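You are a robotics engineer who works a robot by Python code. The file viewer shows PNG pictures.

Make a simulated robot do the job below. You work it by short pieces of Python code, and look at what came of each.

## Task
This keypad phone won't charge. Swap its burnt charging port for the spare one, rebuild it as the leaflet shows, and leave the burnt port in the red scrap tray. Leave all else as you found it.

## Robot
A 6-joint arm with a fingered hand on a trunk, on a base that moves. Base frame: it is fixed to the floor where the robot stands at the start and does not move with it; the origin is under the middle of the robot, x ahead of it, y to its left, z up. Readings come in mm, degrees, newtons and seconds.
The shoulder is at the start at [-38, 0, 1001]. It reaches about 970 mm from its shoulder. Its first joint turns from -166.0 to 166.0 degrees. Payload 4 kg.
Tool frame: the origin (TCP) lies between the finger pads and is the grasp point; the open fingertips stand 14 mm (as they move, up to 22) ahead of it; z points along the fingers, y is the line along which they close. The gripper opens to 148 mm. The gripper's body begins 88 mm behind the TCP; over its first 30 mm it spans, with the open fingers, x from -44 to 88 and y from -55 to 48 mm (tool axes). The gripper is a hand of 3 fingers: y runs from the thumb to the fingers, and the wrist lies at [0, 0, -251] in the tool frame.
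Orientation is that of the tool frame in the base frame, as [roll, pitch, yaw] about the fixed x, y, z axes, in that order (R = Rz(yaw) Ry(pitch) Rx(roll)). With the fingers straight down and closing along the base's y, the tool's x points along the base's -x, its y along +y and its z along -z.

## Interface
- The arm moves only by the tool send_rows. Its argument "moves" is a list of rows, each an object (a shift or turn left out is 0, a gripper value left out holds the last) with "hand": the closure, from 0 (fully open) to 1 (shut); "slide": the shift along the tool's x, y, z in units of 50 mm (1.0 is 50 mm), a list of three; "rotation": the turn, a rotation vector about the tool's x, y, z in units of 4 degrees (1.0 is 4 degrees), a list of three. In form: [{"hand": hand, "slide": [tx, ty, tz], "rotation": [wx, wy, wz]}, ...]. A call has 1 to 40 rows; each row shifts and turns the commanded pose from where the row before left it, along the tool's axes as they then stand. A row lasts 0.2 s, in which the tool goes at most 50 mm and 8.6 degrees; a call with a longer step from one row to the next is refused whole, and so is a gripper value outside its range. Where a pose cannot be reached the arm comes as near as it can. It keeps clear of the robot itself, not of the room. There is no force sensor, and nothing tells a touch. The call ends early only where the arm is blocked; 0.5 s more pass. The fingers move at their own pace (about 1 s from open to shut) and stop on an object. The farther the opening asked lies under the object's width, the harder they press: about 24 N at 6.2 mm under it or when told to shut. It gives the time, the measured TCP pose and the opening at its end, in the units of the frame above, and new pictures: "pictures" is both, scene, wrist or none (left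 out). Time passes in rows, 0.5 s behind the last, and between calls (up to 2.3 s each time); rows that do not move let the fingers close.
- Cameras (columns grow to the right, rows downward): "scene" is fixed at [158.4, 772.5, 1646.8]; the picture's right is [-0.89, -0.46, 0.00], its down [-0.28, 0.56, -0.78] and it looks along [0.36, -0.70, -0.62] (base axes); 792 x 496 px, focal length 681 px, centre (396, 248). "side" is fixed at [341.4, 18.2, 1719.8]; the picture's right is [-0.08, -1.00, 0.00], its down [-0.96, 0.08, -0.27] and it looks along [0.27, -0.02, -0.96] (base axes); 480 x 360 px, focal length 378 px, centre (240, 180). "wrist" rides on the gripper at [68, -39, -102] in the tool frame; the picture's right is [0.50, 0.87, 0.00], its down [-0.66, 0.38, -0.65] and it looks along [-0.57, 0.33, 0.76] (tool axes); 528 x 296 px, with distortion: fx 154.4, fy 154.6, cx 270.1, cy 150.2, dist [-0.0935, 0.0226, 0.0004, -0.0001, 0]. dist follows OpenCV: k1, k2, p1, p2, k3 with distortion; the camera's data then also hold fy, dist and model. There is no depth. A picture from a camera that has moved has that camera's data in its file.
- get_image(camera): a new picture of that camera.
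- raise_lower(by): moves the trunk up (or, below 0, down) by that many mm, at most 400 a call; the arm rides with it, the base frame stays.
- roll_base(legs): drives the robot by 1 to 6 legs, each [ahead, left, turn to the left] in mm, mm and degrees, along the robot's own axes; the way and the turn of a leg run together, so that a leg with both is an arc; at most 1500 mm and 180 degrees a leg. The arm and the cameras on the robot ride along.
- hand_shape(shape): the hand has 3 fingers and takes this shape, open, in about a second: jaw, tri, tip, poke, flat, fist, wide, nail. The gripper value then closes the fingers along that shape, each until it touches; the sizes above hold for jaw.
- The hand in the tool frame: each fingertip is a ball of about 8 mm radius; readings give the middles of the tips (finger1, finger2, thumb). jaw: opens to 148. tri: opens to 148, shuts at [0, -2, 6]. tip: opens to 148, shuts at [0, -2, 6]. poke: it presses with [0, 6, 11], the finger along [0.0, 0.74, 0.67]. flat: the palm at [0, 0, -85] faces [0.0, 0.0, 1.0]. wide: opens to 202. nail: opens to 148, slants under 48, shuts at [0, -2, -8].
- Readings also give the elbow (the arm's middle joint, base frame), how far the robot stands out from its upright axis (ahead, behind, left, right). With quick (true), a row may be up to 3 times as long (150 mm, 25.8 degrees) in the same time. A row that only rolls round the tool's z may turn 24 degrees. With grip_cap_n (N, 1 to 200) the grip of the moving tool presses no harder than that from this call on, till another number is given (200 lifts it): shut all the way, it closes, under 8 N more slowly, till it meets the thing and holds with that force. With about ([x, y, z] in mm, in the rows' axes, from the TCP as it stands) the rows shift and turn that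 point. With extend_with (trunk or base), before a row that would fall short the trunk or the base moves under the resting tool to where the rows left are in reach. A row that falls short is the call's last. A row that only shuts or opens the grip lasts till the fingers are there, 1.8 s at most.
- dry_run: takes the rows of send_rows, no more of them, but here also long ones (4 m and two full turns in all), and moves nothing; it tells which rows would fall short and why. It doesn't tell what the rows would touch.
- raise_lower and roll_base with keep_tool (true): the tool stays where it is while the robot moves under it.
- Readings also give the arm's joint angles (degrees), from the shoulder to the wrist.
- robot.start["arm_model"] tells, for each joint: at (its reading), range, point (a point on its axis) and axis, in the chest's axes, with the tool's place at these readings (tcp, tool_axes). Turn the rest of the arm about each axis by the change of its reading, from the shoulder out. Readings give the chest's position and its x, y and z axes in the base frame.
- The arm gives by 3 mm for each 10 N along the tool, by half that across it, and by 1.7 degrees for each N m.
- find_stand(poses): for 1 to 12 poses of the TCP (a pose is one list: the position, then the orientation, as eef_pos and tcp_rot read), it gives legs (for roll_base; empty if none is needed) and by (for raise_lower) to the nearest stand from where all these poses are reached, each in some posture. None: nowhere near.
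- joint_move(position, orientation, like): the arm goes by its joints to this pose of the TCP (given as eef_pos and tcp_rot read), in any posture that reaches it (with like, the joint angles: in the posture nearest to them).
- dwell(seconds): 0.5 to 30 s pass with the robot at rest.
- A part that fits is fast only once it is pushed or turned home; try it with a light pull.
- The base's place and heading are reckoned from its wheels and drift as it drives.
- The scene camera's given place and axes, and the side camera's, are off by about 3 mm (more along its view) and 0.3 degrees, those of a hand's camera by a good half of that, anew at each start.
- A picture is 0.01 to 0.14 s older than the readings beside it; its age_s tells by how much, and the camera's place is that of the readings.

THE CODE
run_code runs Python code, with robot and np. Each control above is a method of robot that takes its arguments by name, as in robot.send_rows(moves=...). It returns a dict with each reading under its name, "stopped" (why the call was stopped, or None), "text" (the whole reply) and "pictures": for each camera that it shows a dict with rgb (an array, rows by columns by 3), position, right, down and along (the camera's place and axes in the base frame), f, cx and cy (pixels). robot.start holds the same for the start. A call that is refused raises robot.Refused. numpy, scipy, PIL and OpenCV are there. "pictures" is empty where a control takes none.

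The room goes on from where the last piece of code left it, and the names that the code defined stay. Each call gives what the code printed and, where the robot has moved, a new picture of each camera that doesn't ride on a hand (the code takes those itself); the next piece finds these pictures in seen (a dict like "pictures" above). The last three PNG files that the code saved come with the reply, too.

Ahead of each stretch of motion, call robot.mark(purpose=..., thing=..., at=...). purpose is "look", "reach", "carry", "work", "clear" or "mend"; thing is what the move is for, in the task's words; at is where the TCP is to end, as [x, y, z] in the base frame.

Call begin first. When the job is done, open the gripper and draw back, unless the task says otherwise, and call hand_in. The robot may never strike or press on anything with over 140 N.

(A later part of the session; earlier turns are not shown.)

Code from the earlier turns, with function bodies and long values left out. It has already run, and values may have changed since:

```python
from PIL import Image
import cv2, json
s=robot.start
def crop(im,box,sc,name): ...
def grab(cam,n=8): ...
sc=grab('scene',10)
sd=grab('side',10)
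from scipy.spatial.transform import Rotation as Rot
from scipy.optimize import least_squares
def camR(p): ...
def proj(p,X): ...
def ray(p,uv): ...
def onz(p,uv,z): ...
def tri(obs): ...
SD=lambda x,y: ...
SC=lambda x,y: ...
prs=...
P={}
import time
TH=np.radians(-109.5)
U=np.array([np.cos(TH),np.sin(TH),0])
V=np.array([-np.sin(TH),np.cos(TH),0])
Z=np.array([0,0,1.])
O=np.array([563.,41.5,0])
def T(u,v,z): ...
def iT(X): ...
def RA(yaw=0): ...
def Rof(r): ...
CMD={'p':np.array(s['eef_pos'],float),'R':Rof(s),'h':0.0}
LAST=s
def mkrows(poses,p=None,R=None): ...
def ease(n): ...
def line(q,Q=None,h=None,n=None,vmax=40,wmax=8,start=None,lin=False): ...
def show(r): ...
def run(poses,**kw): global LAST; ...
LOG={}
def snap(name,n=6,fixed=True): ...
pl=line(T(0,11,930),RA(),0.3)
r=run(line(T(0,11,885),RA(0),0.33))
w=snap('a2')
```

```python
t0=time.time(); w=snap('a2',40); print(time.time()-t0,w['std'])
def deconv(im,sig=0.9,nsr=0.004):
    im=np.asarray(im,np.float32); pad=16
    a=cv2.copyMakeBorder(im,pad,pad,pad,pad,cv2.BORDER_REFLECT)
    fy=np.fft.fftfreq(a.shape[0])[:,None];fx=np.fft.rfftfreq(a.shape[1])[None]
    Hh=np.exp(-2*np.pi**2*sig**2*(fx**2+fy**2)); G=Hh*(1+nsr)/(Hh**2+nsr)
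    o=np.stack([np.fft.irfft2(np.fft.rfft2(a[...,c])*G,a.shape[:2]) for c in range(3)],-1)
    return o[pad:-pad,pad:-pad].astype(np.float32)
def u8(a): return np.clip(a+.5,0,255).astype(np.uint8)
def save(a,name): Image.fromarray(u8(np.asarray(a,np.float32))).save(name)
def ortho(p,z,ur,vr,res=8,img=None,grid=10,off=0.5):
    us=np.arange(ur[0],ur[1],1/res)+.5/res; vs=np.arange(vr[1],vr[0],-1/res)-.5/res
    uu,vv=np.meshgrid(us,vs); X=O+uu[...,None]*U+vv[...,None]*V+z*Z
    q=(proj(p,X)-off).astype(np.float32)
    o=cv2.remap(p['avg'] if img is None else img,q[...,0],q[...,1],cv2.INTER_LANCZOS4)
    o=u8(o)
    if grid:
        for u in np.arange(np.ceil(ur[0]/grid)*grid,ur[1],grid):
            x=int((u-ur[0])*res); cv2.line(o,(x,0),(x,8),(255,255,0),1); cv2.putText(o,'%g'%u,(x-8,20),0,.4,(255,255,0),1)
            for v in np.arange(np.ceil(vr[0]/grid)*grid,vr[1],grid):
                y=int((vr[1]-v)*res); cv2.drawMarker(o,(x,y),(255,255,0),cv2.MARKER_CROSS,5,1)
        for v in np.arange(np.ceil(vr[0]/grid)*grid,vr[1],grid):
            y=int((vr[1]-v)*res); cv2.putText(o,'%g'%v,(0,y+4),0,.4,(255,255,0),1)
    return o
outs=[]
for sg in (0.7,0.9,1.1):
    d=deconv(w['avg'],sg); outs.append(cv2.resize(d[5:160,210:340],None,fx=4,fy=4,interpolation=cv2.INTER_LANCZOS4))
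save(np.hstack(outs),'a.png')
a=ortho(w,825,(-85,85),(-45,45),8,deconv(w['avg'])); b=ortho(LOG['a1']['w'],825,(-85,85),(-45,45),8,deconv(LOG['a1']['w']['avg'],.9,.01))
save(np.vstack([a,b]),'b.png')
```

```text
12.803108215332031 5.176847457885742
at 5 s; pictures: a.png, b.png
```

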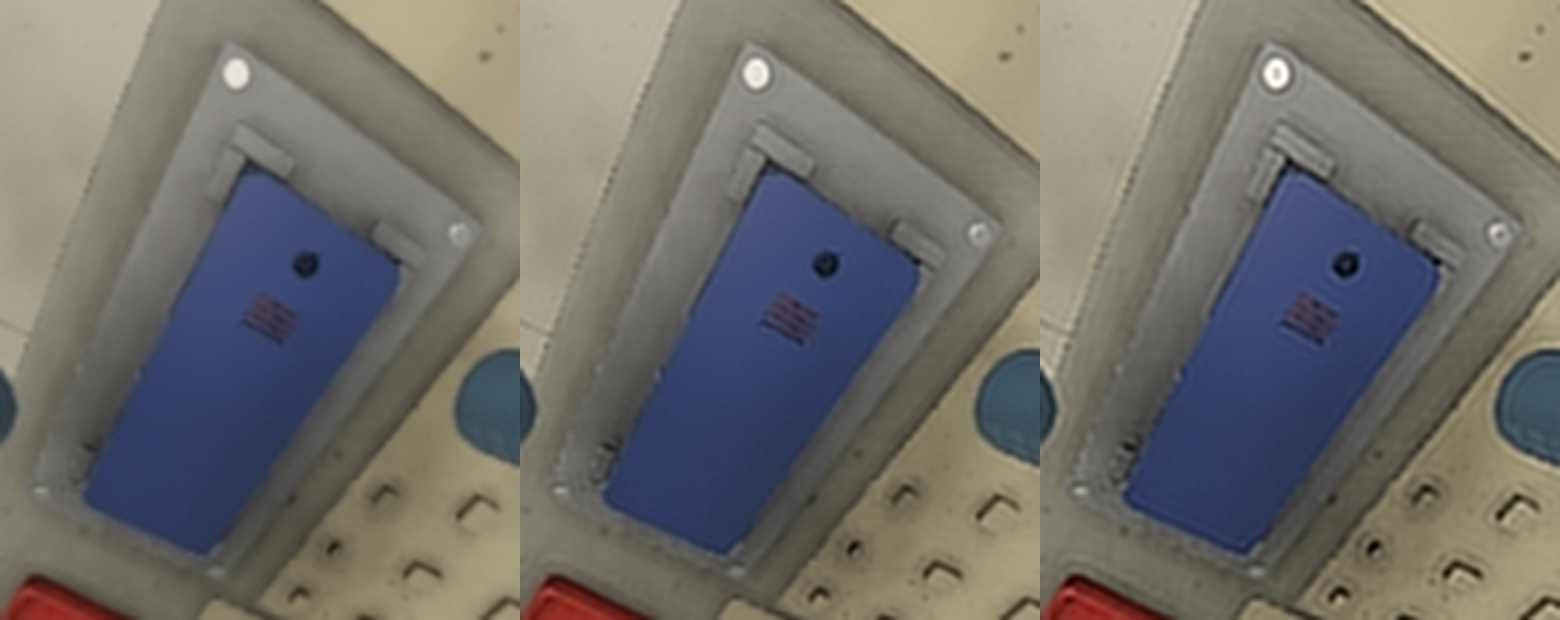

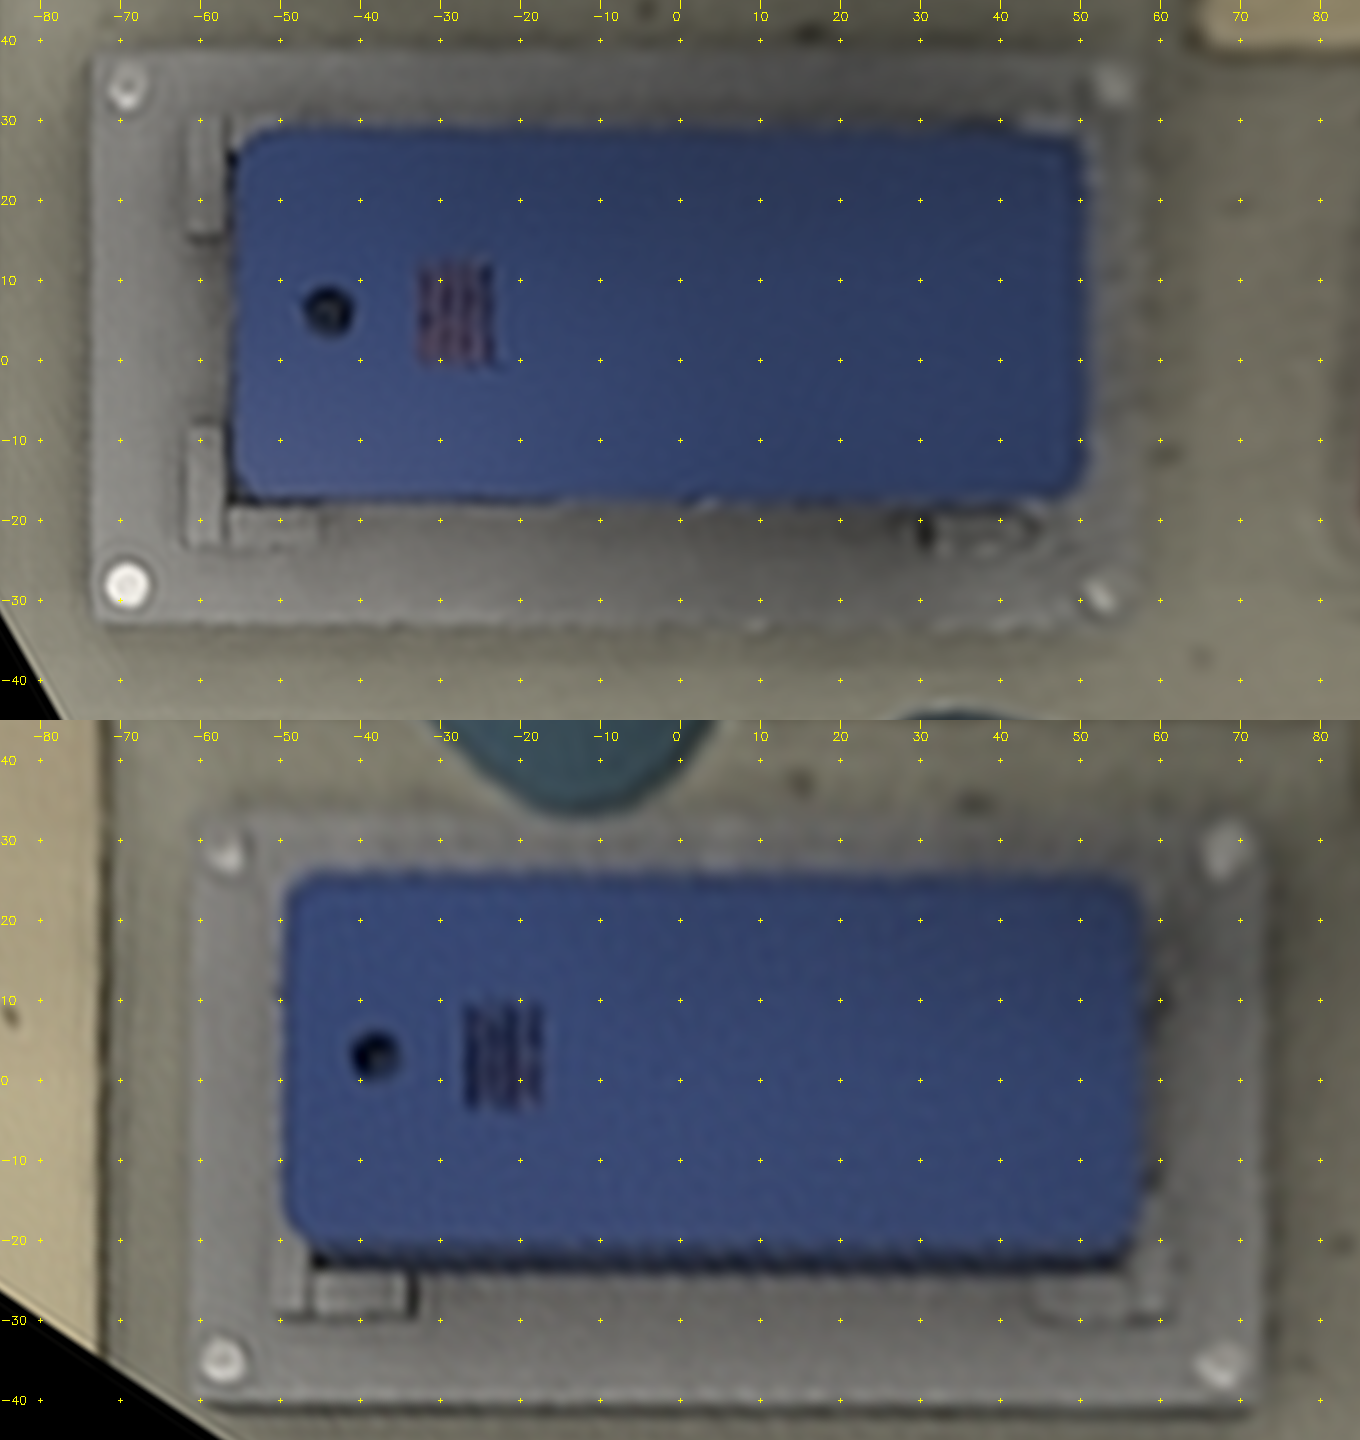

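```python
def blob(p,uv,sign=1,rad=3,it=4):
    g=p['avg'].mean(2).astype(np.float64)*sign
    x,y=uv
    for _ in range(it):
        x0,y0=int(x),int(y); R=int(rad*2+1)
        ys,xs=np.mgrid[max(0,y0-R):min(g.shape[0],y0+R+1),max(0,x0-R):min(g.shape[1],x0+R+1)]
        d=np.hypot(xs+.5-x,ys+.5-y); G=g[ys,xs]
        bg=np.median(G[(d>rad)&(d<rad+1.5)])
        pk=G[d<=rad].max()
        wt=np.clip(G-bg-0.25*(pk-bg),0,None)*(d<=rad)
        x,y=(wt*(xs+.5)).sum()/wt.sum(),(wt*(ys+.5)).sum()/wt.sum()
    return np.array([x,y])
A1=LOG['a1']['w'];A2=LOG['a2']['w'];A0=LOG['start']['w']
a=ortho(A2,785,(-200,260),(-60,270),2.5,deconv(A2['avg'],.8),grid=50); b=ortho(A1,785,(-200,260),(-60,270),2.5,deconv(A1['avg'],.8,.01),grid=50)
save(np.vstack([a,b]),'a.png')
a=ortho(sc,797,(-200,260),(-60,270),2.5,grid=50); b=ortho(sd,797,(-200,260),(-60,270),2.5,grid=50)
save(np.vstack([a,b]),'b.png')
OBS={}
def ob(name,view,uv): OBS.setdefault(name,{})[view]=np.array(uv,float)
for k,(a1,a2) in {'s1':((1130,201),(973,189)),'s2':((870,351),(793,443)),'s3':((794,238),(661,384)),'s4':((1090,32),(807,69))}.items():
    ob(k,'a1',blob(A1,np.array(a1)/3,1,3.5 if k=='s4' else 2.5)); ob(k,'a2',blob(A2,np.array(a2)/3,1,4.5 if k=='s4' else 2.5))
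    ob(k,'sd',blob(sd,SD(*prs[k][0]),1,2)); ob(k,'sc',blob(sc,SC(*prs[k][1]),1,1.8))
ob('hole','a1',blob(A1,(1069/3,168/3),-1,4));ob('hole','a2',blob(A2,(859/3,214/3),-1,4.5));ob('hole','sd',blob(sd,SD(513,643),-1,2));ob('hole','sc',blob(sc,SC(612,656),-1,2.5))
for k,o in OBS.items():
    X,e=tri([(A1,o['a1']),(A2,o['a2'])]); X2,e2=tri([(sc,o['sc']),(sd,o['sd'])]); print(k,iT(X),e,iT(X2))
```

```text
s1 [-69.45  44.11 794.76] [array([0.01, 0.21]), array([-0.13, -0.21])] [-71.12  36.75 807.19]
s2 [ 73.64  43.65 798.88] [array([0.15, 0.53]), array([-0.35, -0.45])] [ 70.71  35.47 808.1 ]
s3 [ 72.97 -30.04 797.96] [array([0.07, 0.32]), array([-0.2 , -0.23])] [ 70.73 -36.22 805.89]
s4 [-69.4  -28.81 795.78] [array([-0.08,  0.43]), array([-0.21, -0.39])] [-71.89 -36.14 804.18]
hole [-42.16   8.28 813.39] [array([0.  , 0.35]), array([-0.21, -0.33])] [-44.11   1.17 825.11]
at 5 s; pictures: a.png, b.png
```

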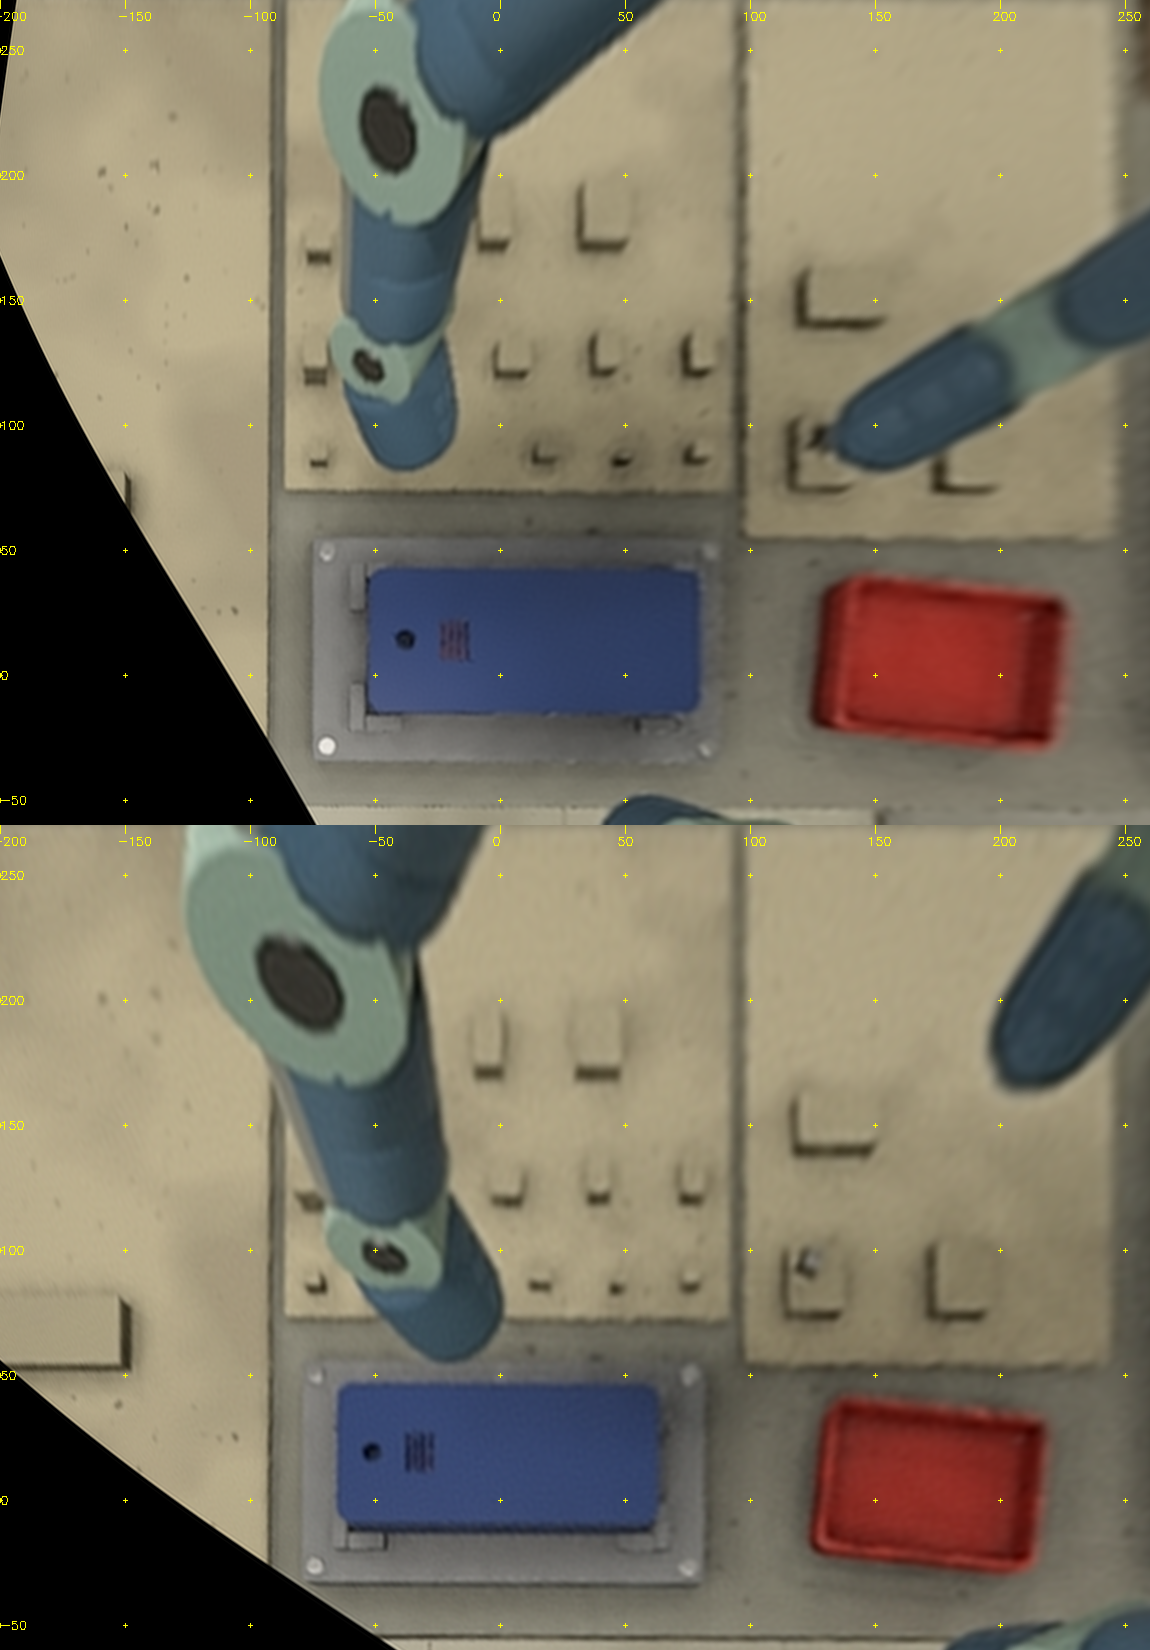

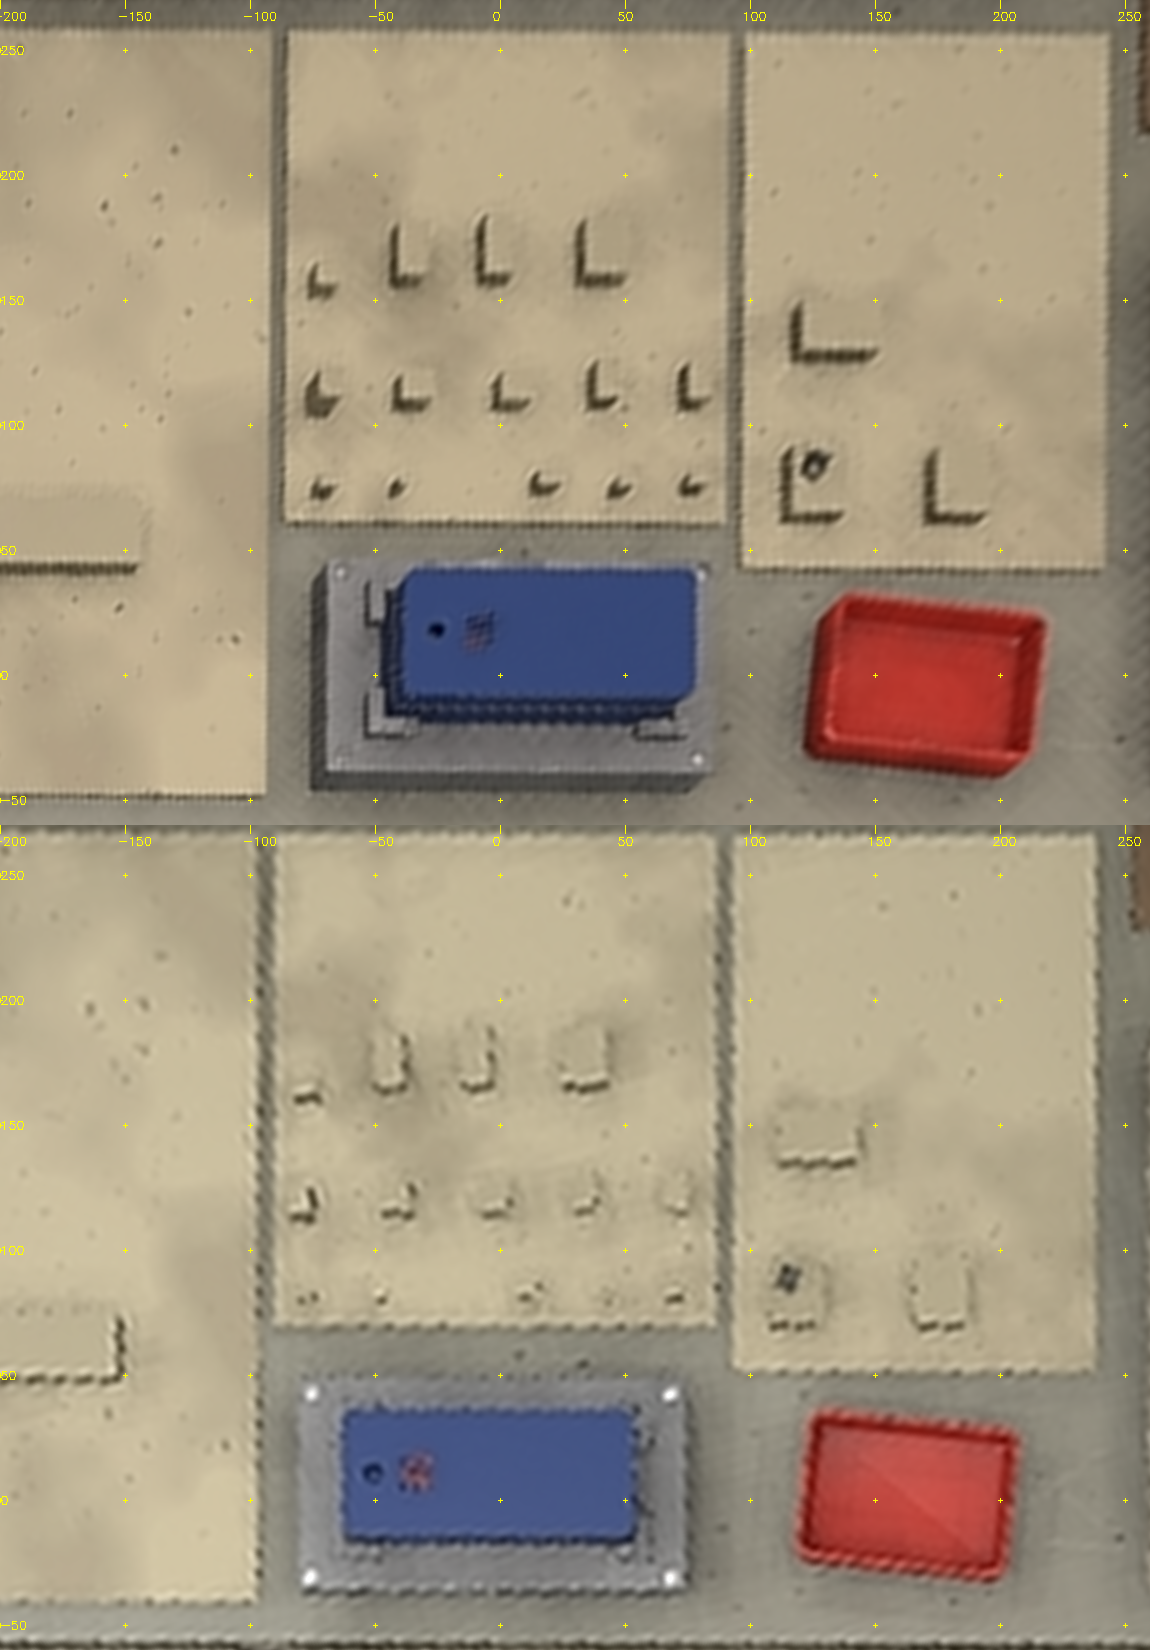

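```python
for k in ('start','a1','a2'):
    w=LOG[k]['w'];r=LOG[k]['r'];R=Rof(r)
    print(k,R.T@(w['position']-np.array(r['eef_pos'])),(camR(w)@R).round(4).tolist(), r['eef_pos'],r['tcp_rot'])
    c=LOG[k]['cmd'];print('   cmd',c['R'].T@(w['position']-c['p']),(camR(w)@c['R']).round(4).tolist())
for i in range(4):
    g=robot.get_image(camera='wrist'); p=g['pictures']['wrist']; print(p['position'],p['along'].tolist(),g['text'],g['taken'])
d=deconv(A0['avg'],.8,.01); save(cv2.resize(d[100:250,170:400],None,fx=6,fy=6,interpolation=cv2.INTER_LANCZOS4),'a.png')
d=deconv(A2['avg'],.8).copy(); big=cv2.resize(d[70:220,160:390],None,fx=6,fy=6,interpolation=cv2.INTER_LANCZOS4); big=u8(big)
def drawball(big,p,X,rad,x0,y0,scl,col=(255,0,0)):
    d=X-np.asarray(p['position']);L=np.linalg.norm(d);d=d/L;a=np.cross(d,[0,0,1.]);a/=np.linalg.norm(a);b=np.cross(d,a)
    t=np.linspace(0,2*np.pi,40);rr=rad*L/np.sqrt(L*L-rad*rad)
    q=(proj(p,X+rr*(np.cos(t)[:,None]*a+np.sin(t)[:,None]*b))-[x0,y0])*scl
    for x,y in q: cv2.circle(big,(int(x),int(y)),1,col,-1)
r=LOG['a2']['r']
for tip in r['fingertips']: drawball(big,A2,np.array(r['eef_pos'])+Rof(r)@np.array(tip),8,160,70,6)
save(big,'b.png')
p=LOG['a2']['sc'];big=u8(cv2.resize(p['avg'][230:350,320:440],None,fx=8,fy=8,interpolation=cv2.INTER_LANCZOS4))
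for tip in r['fingertips']: drawball(big,p,np.array(r['eef_pos'])+Rof(r)@np.array(tip),8,320,230,8)
save(big,'c.png')
```

```text
start [  65.7  -37.9 -103. ] [[0.4994, 0.8663, 0.001], [-0.6553, 0.3785, -0.6537], [-0.5667, 0.3259, 0.7567]] [312.9, -263.3, 1016.4] [-180.0, 0.0, -180.0]
   cmd [  65.7  -37.9 -103. ] [[0.4994, 0.8663, 0.001], [-0.6553, 0.3785, -0.6537], [-0.5667, 0.3259, 0.7567]]
a1 [  68.12  -38.46 -102.5 ] [[0.5014, 0.8652, 0.0003], [-0.6542, 0.3793, -0.6543], [-0.5662, 0.3279, 0.7562]] [523.6, -23.6, 925.2] [-180.0, 0.0, 95.4]
   cmd [  68.8   -38.51 -102.7 ] [[0.4999, 0.8661, 0.0003], [-0.6548, 0.3782, -0.6543], [-0.5668, 0.327, 0.7562]]
a2 [  68.19  -38.55 -103.18] [[0.5009, 0.8655, 0.0005], [-0.6549, 0.3794, -0.6536], [-0.5659, 0.3271, 0.7568]] [573.9, 38.2, 885.6] [-180.0, -0.1, 70.4]
   cmd [  68.6   -38.05 -103.9 ] [[0.4994, 0.8664, -0.0004], [-0.6567, 0.3782, -0.6525], [-0.5651, 0.3261, 0.7578]]
[560.4 115.2 988.9] [0.1187, -0.6415, -0.7578] taken 
[560.4 115.2 988.9] [0.1187, -0.6415, -0.7578] taken 
[560.4 115.2 988.9] [0.1187, -0.6415, -0.7578] taken 
[560.4 115.2 988.9] [0.1187, -0.6415, -0.7578] taken
at 5 s; pictures: a.png, b.png, c.png
```

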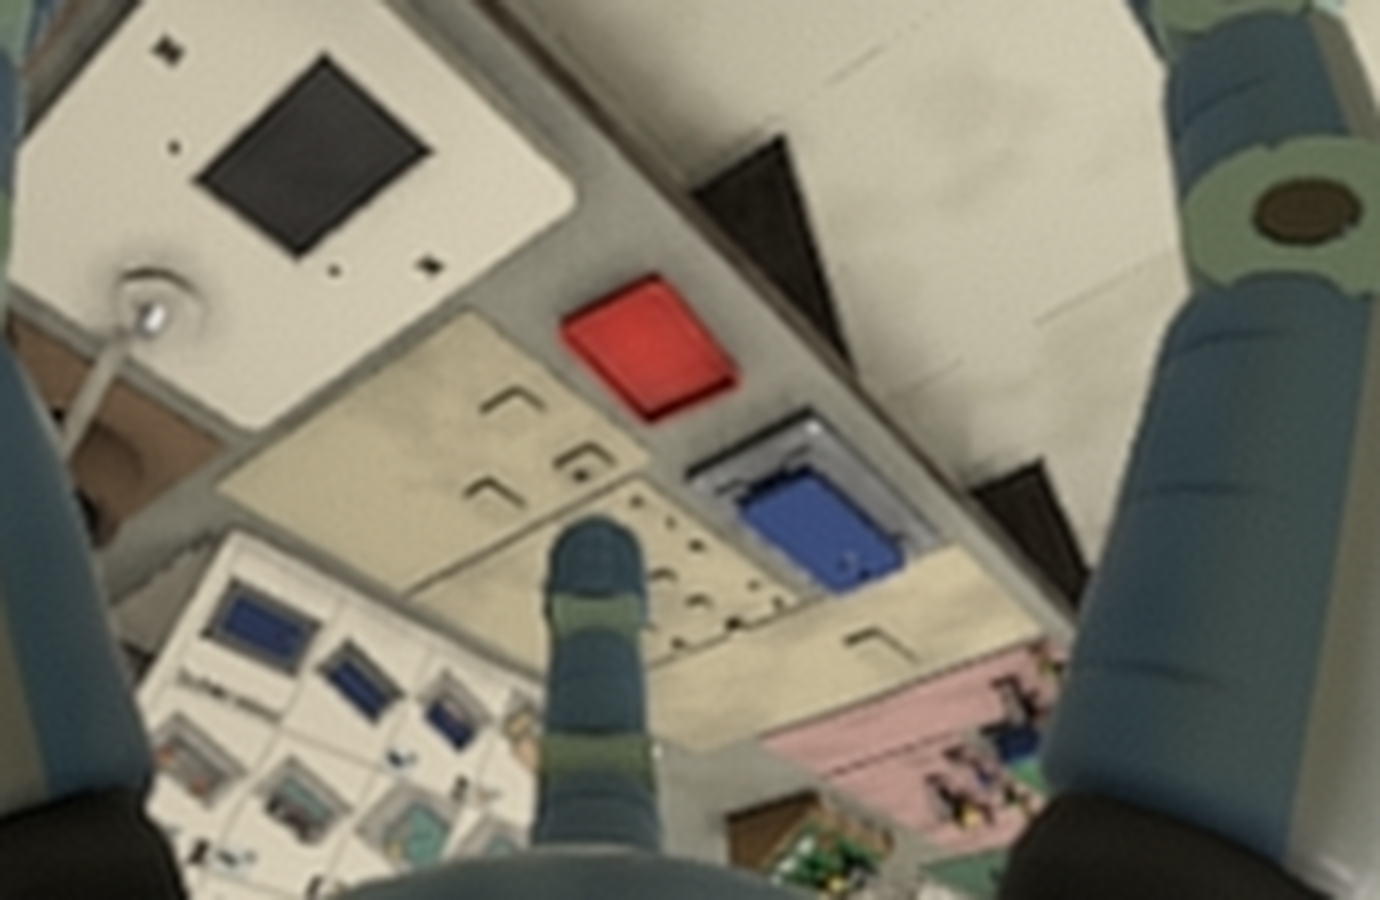

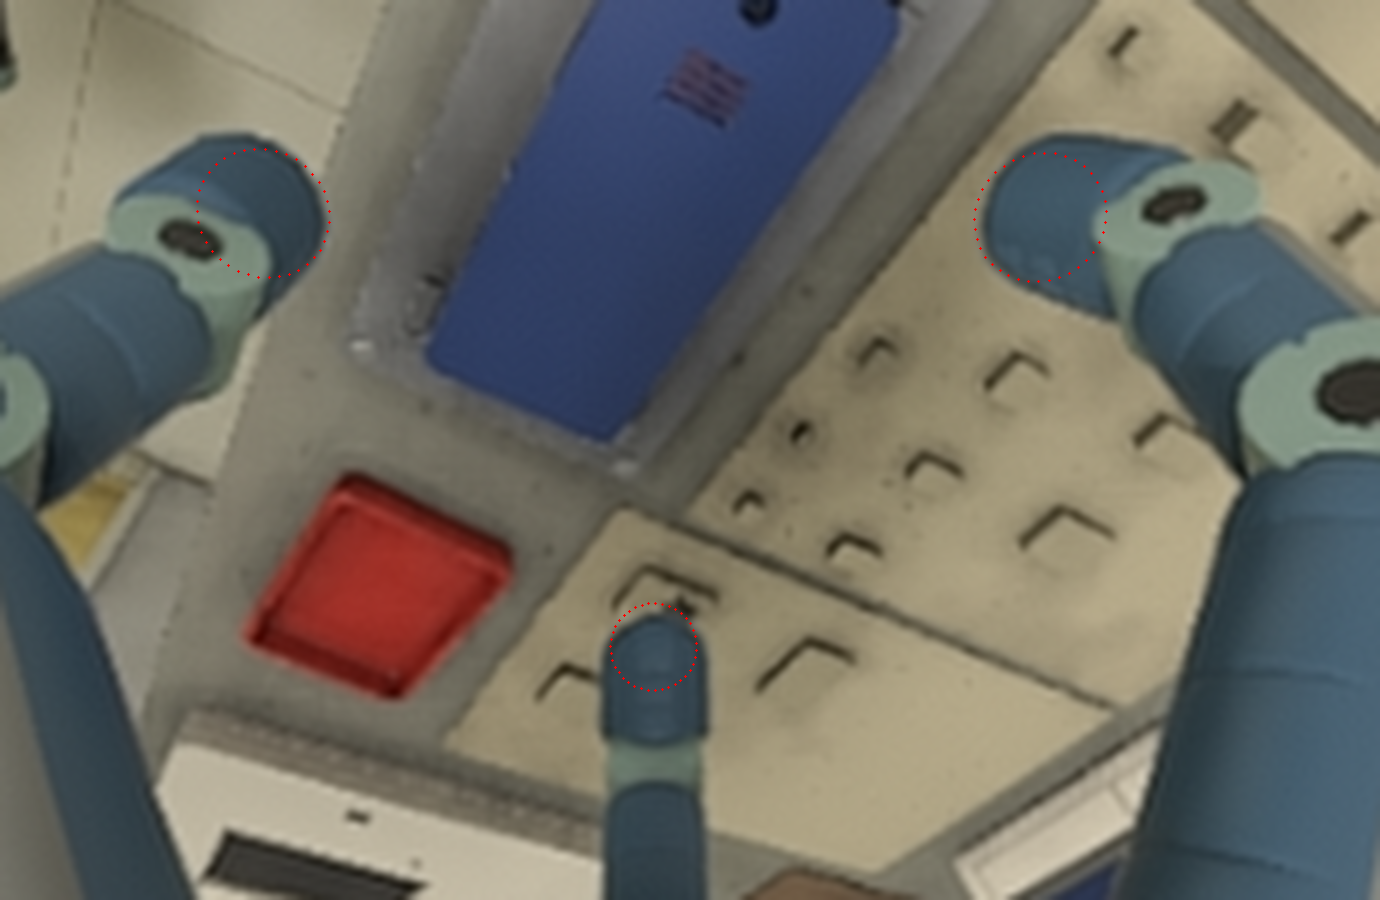

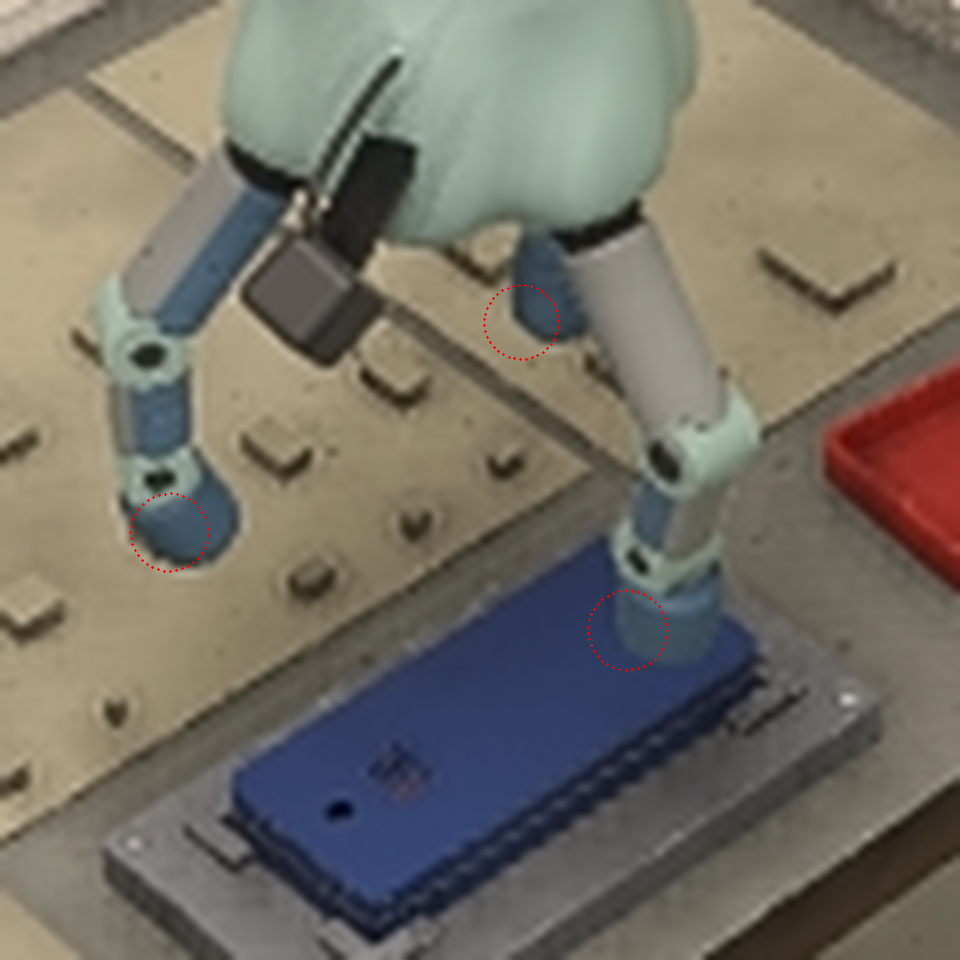

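```python
VIEW={'a0':A0,'a1':A1,'a2':A2,'sc':sc,'sd':sd}
def addspeck(name,views,rad={'sc':1.8,'sd':1.5}):
    for v,(u_,v_,z_) in views.items():
        uv=proj(VIEW[v],T(u_,v_,z_)); b=blob(VIEW[v],uv,-1,rad.get(v,2.5)); ob(name,v,b)
        if np.linalg.norm(b-uv)>1.2: print('moved',name,v,b-uv)
f=lambda x,y,z,lo=0:(x/2.5-200,270-(y-825*lo)/2.5,z)
addspeck('m1',{'a2':f(102,171,785),'a1':f(102,999,785,1),'sc':f(104,206,797),'sd':f(90,1009,797,1)})
addspeck('m2',{'a2':f(154,166,785),'a1':f(156,993,785,1),'sc':f(158,198,797),'sd':f(143,1004,797,1)})
addspeck('m3',{'a2':f(172,117,785),'sc':f(175,150,797),'sd':f(160,956,797,1)})
addspeck('m4',{'a2':f(235,610,785),'a1':f(235,1437,785,1),'sc':f(236,639,797),'sd':f(226,1445,797,1)})
addspeck('m5',{'a1':f(118,1404,785,1),'sc':f(118,607,797)})
addspeck('t1',{'a2':f(593,531,785),'a1':f(593,1358,785,1),'sd':f(583,1364,797,1)})
addspeck('t2',{'a2':f(529,522,785),'a1':f(530,1350,785,1),'sd':f(519,1355,797,1)})
g=lambda x,y:(170+x/6,100+y/6)
ob('h1','a0',blob(A0,g(430,265),-1,3));ob('h1','a1',blob(A1,(614/3,496/3),-1,3.5));ob('h1','a2',blob(A2,(657/3,618/3),-1,3));ob('h1','sc',blob(sc,SC(1184,232),-1,3.5));ob('h1','sd',blob(sd,SD(1297,780),-1,3.2))
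ob('h2','a0',blob(A0,g(334,271),-1,2));ob('h2','a1',blob(A1,(627/3,535/3),-1,2));ob('h2','sc',blob(sc,SC(1163,166),-1,2))
ob('h3','a0',blob(A0,g(168,50),-1,4));ob('h3','sc',blob(sc,(522,218),-1,3.5));ob('h3','sd',blob(sd,(390.7,224),-1,3.2))
ob('h4','a0',blob(A0,g(174,147),-1,2));ob('h4','a1',blob(A1,(565/3,569/3),-1,2))
ob('s3','a0',blob(A0,g(814,427),1,2))
# nominal hand-eye
C0=np.array([68.3,-38.6,-102.9]); M0=np.array([[0.4996,0.8663,0.0002],[-0.6553,0.3781,-0.6539],[-0.5665,0.3268,0.7565]]); u_,_,vt=np.linalg.svd(M0); M0=u_@vt
def toolpose(d):
    r=d['r'];w=d['w'];R1=Rof(r);p1=np.array(r['eef_pos'])
    R2=camR(w).T@M0; p2=w['position']-R2@C0
    return p1,R1,p2,R2
POSE={}
def setpose(v,key):
    p1,R1,p2,R2=toolpose(LOG[key]); POSE[v]=((p1+p2)/2,Rot.from_matrix([R1,R2]).mean().as_matrix()); VIEW[v]=LOG[key]['w']
for v,k in (('a0','start'),('a1','a1'),('a2','a2')): setpose(v,k)
def wcam(base,p,R,he):
    c=dict(base); M=Rot.from_rotvec(he[3:6],degrees=True).as_matrix()@M0
    c['position']=p+R@(C0+he[:3]); c['right'],c['down'],c['along']=M@R.T
    c['cx']=270.1+he[6];c['cy']=150.2+he[6]; return c
def fcam(base,e):
    c=dict(base); M=camR(base); c['position']=base['position']+M.T@e[:3]
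    c['right'],c['down'],c['along']=Rot.from_rotvec(e[3:],degrees=True).as_matrix()@M; return c
GROUP={'s':['s1','s2','s3','s4'],'m':['m1','m2','m3','m4','m5'],'t':['t1','t2']}
SIG={'a0':(1.2,.1)}
EXTRA=[]
def BA(verbose=True):
    names=[k for k in OBS if len(OBS[k])>1]; wv=list(POSE)
    X0=np.array([tri([(CAM.get(v,VIEW[v]),uv) for v,uv in OBS[k].items()])[0] for k in names])
    def unpack(x):
        he=x[:7];cams={'sc':fcam(sc,x[7:13]),'sd':fcam(sd,x[13:19])};ps={}
        for i,v in enumerate(wv):
            e=x[19+6*i:25+6*i];p,R=POSE[v];ps[v]=(p+e[:3],Rot.from_rotvec(e[3:],degrees=True).as_matrix()@R)
            cams[v]=wcam(VIEW[v],*ps[v],he)
        return he,cams,ps,dict(zip(names,x[19+6*len(wv):].reshape(-1,3)))
    def res(x):
        he,cams,ps,X=unpack(x);o=[he[:3]/1.7,he[3:6]/.18,[(he[6]-.25)/.3]]
        for e in (x[7:13],x[13:19]): o+=[e[:3]/[3,3,5],e[3:]/.3]
        for i,v in enumerate(wv):
            e=x[19+6*i:25+6*i];a,b=SIG.get(v,(.25,.05));o+=[e[:3]/a,e[3:]/b]
        for v,c in cams.items():
            ks=[k for k in names if v in OBS[k]]
            if ks: o.append(((proj(c,np.array([X[k] for k in ks]))-np.array([OBS[k][v] for k in ks]))/(.3 if v in('sc','sd') else .2)).ravel())
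        for gk,ks in GROUP.items():
            zs=np.array([X[k][2] for k in ks if k in X]);o.append((zs-zs.mean())/.1)
        for fn in EXTRA: o.append(fn(he,cams,ps,X))
        return np.concatenate(o)
    sol=least_squares(res,np.r_[np.zeros(19+6*len(wv)),X0.ravel()],loss='soft_l1',f_scale=2)
    he,cams,ps,X=unpack(sol.x);cov=np.linalg.pinv(sol.jac.T@sol.jac);sg=np.sqrt(np.diag(cov))
    print('cost',sol.cost,'he',he,'+-',sg[:7]);print('sc',sol.x[7:13],'sd',sol.x[13:19])
    if verbose:
        for i,v in enumerate(wv): print(v,sol.x[19+6*i:25+6*i])
        for i,k in enumerate(names): print(k,iT(X[k]),sg[19+6*len(wv)+3*i:][:3],{v:np.round(proj(cams[v],X[k])-uv,1).tolist() for v,uv in OBS[k].items()})
    return he,cams,ps,X
CAM={}
HE,CAM,PS,PX=BA()
```

```text
moved t1 a1 [-1.32 -0.  ]
moved t2 a2 [-1.97 -0.66]
cost 42.04472506205695 he [-0.69 -1.43 -0.06 -0.04 -0.22 -0.07 -0.01] +- [0.91 0.95 1.58 0.12 0.12 0.13 0.26]
sc [-2.17 -1.62  2.51  0.18  0.2   0.  ] sd [ 1.81  0.06  2.73  0.09 -0.25 -0.06]
a0 [-0.52  0.62 -0.51  0.01  0.03  0.01]
a1 [ 0.05 -0.16  0.27 -0.02 -0.02  0.01]
a2 [-0.04  0.14 -0.24  0.02 -0.   -0.  ]
s1 [-69.27  43.12 795.94] [0.83 0.93 1.91] {'a1': [0.1, -0.0], 'a2': [0.0, 0.2], 'sd': [-0.2, -0.1], 'sc': [0.3, 0.3]}
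s2 [ 74.7   43.84 795.96] [0.73 0.81 1.91] {'a1': [-0.2, 0.1], 'a2': [-0.1, -0.7], 'sd': [0.4, -0.5], 'sc': [-0.3, -0.3]}
s3 [ 73.84 -30.53 795.95] [0.79 0.82 1.91] {'a1': [-0.1, 0.1], 'a2': [0.1, -0.2], 'sd': [-0.1, -0.1], 'sc': [0.2, -0.2], 'a0': [-0.0, -0.0]}
s4 [-69.36 -29.65 795.93] [0.86 1.   1.91] {'a1': [-0.1, 0.1], 'a2': [-0.1, -0.3], 'sd': [0.2, -0.2], 'sc': [-0.4, -1.5]}
hole [-42.     7.47 813.89] [0.81 0.9  1.9 ] {'a1': [0.1, 0.1], 'a2': [-0.1, 0.0], 'sd': [-0.0, 0.1], 'sc': [-0.1, 0.2]}
m1 [-159.24  199.84  785.92] [1.24 1.1  1.98] {'a2': [-0.0, 0.0], 'a1': [0.1, 0.1], 'sc': [-0.1, 0.0], 'sd': [0.0, 0.2]}
m2 [-137.78  202.77  785.92] [1.21 1.06 1.98] {'a2': [0.0, 0.0], 'a1': [-0.0, -0.0], 'sc': [0.0, 0.1], 'sd': [-0.0, -0.1]}
m3 [-130.91  222.38  785.93] [1.27 1.07 1.98] {'a2': [-0.0, -0.0], 'sc': [-0.0, 0.1], 'sd': [0.0, -0.2]}
m4 [-105.82   24.67  785.92] [0.89 1.01 1.98] {'a2': [-0.0, 0.1], 'a1': [0.1, -0.1], 'sc': [0.0, 0.1], 'sd': [-0.2, -0.0]}
m5 [-152.53   37.6   785.92] [1.   1.12 1.98] {'a1': [0.0, 0.0], 'sc': [0.1, -0.0]}
t1 [ 39.19  57.51 781.49] [0.78 0.86 2.07] {'a2': [-0.1, 0.1], 'a1': [0.3, -0.0], 'sd': [0.2, 0.4]}
t2 [ 12.82  59.91 781.51] [0.96 0.86 2.08] {'a2': [0.9, 0.1], 'a1': [-0.4, -0.2], 'sd': [-0.2, 0.8]}
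h1 [284.26  36.66 800.6 ] [0.82 0.88 2.  ] {'a0': [0.1, -0.0], 'a1': [-0.1, 0.2], 'a2': [0.1, -0.0], 'sc': [0.1, 0.2], 'sd': [0.0, -0.0]}
h2 [310.77  71.88 800.22] [0.88 0.97 2.06] {'a0': [-0.0, 0.0], 'a1': [-0.0, 0.0], 'sc': [-0.0, 0.0]}
h3 [420.22  36.46 800.21] [1.13 1.16 2.33] {'a0': [-0.0, 0.0], 'sc': [0.0, 0.0], 'sd': [-0.1, 0.0]}
h4 [394.54  71.42 799.71] [1.01 1.12 2.12] {'a0': [0.0, -0.0], 'a1': [0.0, 0.1]}
at 5 s; pictures: none, as the robot has not moved
```

```python
import matplotlib; matplotlib.use('Agg'); import matplotlib.pyplot as plt
def rays(p,box):
    x0,y0,x1,y1=box; ys,xs=np.mgrid[y0:y1,x0:x1]
    x=(xs+.5-p['cx'])/p['f']; y=(ys+.5-p['cy'])/p.get('fy',p['f'])
    if 'dist' in p:
        k1,k2,p1,p2,k3=p['dist']; xa,ya=x,y
        for i in range(40):
            r2=x*x+y*y; d=1+k1*r2+k2*r2*r2
            x,y=(xa-(2*p1*x*y+p2*(r2+2*x*x)))/d,(ya-(p1*(r2+2*y*y)+2*p2*x*y))/d
    return np.stack([x,y,np.ones_like(x)],-1)@camR(p)
def onplane(p,box,n,c):
    d=rays(p,box);o=np.asarray(p['position']);t=((c-o)@n)/(d@n);return iT(o+d*t[...,None])
a=ortho(CAM['a2'],814,(-70,70),(-30,45),9,deconv(A2['avg'],.8)); b=ortho(CAM['a1'],814,(-70,70),(-30,45),9,deconv(A1['avg'],.8,.01))
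save(np.vstack([a,b]),'b.png')
fig,ax=plt.subplots(3,1,figsize=(15,12))
box=(330,285,440,370);Q=onplane(CAM['sc'],box,V,T(0,-17.5,0));col=sc['avg'][box[1]:box[3],box[0]:box[2]]
m=(Q[...,0]>-45)&(Q[...,0]<55)&(Q[...,2]>788)&(Q[...,2]<820)
ax[0].scatter(Q[m][:,0],Q[m][:,2],c=np.clip(col[m]/255*1.6,0,1),s=170,marker='s')
m=(Q[...,0]>-35)&(Q[...,0]<38)&(Q[...,2]>788)&(Q[...,2]<820)
for c,k in zip('rgb',range(3)): ax[1].plot(Q[m][:,2],col[m][:,k],c+'.')
ax[1].grid();ax[1].set_xticks(range(788,821))
box=(250,0,400,130);Q=onplane(CAM['a1'],box,V,T(0,-17.5,0));col=deconv(A1['avg'],.8,.01)[box[1]:box[3],box[0]:box[2]]
m=(Q[...,0]>-35)&(Q[...,0]<38)&(Q[...,2]>788)&(Q[...,2]<820)
for c,k in zip('rgb',range(3)): ax[2].plot(Q[m][:,2],col[m][:,k],c+'.')
ax[2].grid();ax[2].set_xticks(range(788,821))
plt.tight_layout();plt.savefig('a.png');plt.close()
```

```text
Traceback (most recent call last):
  File "code10", line 2, in <module>
    import matplotlib; matplotlib.use('Agg'); import matplotlib.pyplot as plt
    ^^^^^^^^^^^^^^^^^
ModuleNotFoundError: No module named 'matplotlib'
at 5 s; pictures: none, as the robot has not moved
```

```python
def rays(p,box):
    x0,y0,x1,y1=box; ys,xs=np.mgrid[y0:y1,x0:x1]
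    x=(xs+.5-p['cx'])/p['f']; y=(ys+.5-p['cy'])/p.get('fy',p['f'])
    if 'dist' in p:
        k1,k2,p1,p2,k3=p['dist']; xa,ya=x,y
        for i in range(40):
            r2=x*x+y*y; d=1+k1*r2+k2*r2*r2
            x,y=(xa-(2*p1*x*y+p2*(r2+2*x*x)))/d,(ya-(p1*(r2+2*y*y)+2*p2*x*y))/d
    return np.stack([x,y,np.ones_like(x)],-1)@camR(p)
def onplane(p,box,n,c):
    d=rays(p,box);o=np.asarray(p['position']);t=((c-o)@n)/(d@n);return iT(o+d*t[...,None])
def plot(series,xr,yr,W=1400,Hh=380,xs=1,ys=20):
    im=np.full((Hh,W,3),255,np.uint8);fx=lambda x:int((x-xr[0])/(xr[1]-xr[0])*W);fy=lambda y:int(Hh-(y-yr[0])/(yr[1]-yr[0])*Hh)
    for x in np.arange(np.ceil(xr[0]/xs)*xs,xr[1],xs): cv2.line(im,(fx(x),0),(fx(x),Hh),(225,225,225));cv2.putText(im,'%g'%round(x,3),(fx(x)-12,Hh-4),0,.4,(0,0,0))
    for y in np.arange(np.ceil(yr[0]/ys)*ys,yr[1],ys): cv2.line(im,(0,fy(y)),(W,fy(y)),(225,225,225));cv2.putText(im,'%g'%round(y,3),(0,fy(y)),0,.4,(0,0,0))
    for x,y,c in series:
        for a,b in zip(x,y): cv2.circle(im,(fx(a),fy(b)),2,c,-1)
    return im
RGB=[(255,0,0),(0,160,0),(0,0,255)]
a=ortho(CAM['a2'],814,(-70,70),(-30,45),9,deconv(A2['avg'],.8)); b=ortho(CAM['a1'],814,(-70,70),(-30,45),9,deconv(A1['avg'],.8,.01))
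save(np.vstack([a,b]),'b.png')
ims=[]
for cam,img,box in ((CAM['sc'],sc['avg'],(330,285,440,370)),(CAM['a1'],deconv(A1['avg'],.8,.01),(250,0,400,130))):
    Q=onplane(cam,box,V,T(0,-18,0));col=img[box[1]:box[3],box[0]:box[2]]
    m=(Q[...,0]>-35)&(Q[...,0]<38)&(Q[...,2]>788)&(Q[...,2]<820)
    ims.append(plot([(Q[m][:,2],col[m][:,k],RGB[k]) for k in range(3)],(788,820),(0,160)))
save(np.vstack(ims),'a.png')
crop(sc['rgb'],(328,290,436,370),12,'c.png')
```

```text
at 5 s; pictures: b.png, a.png, c.png
```

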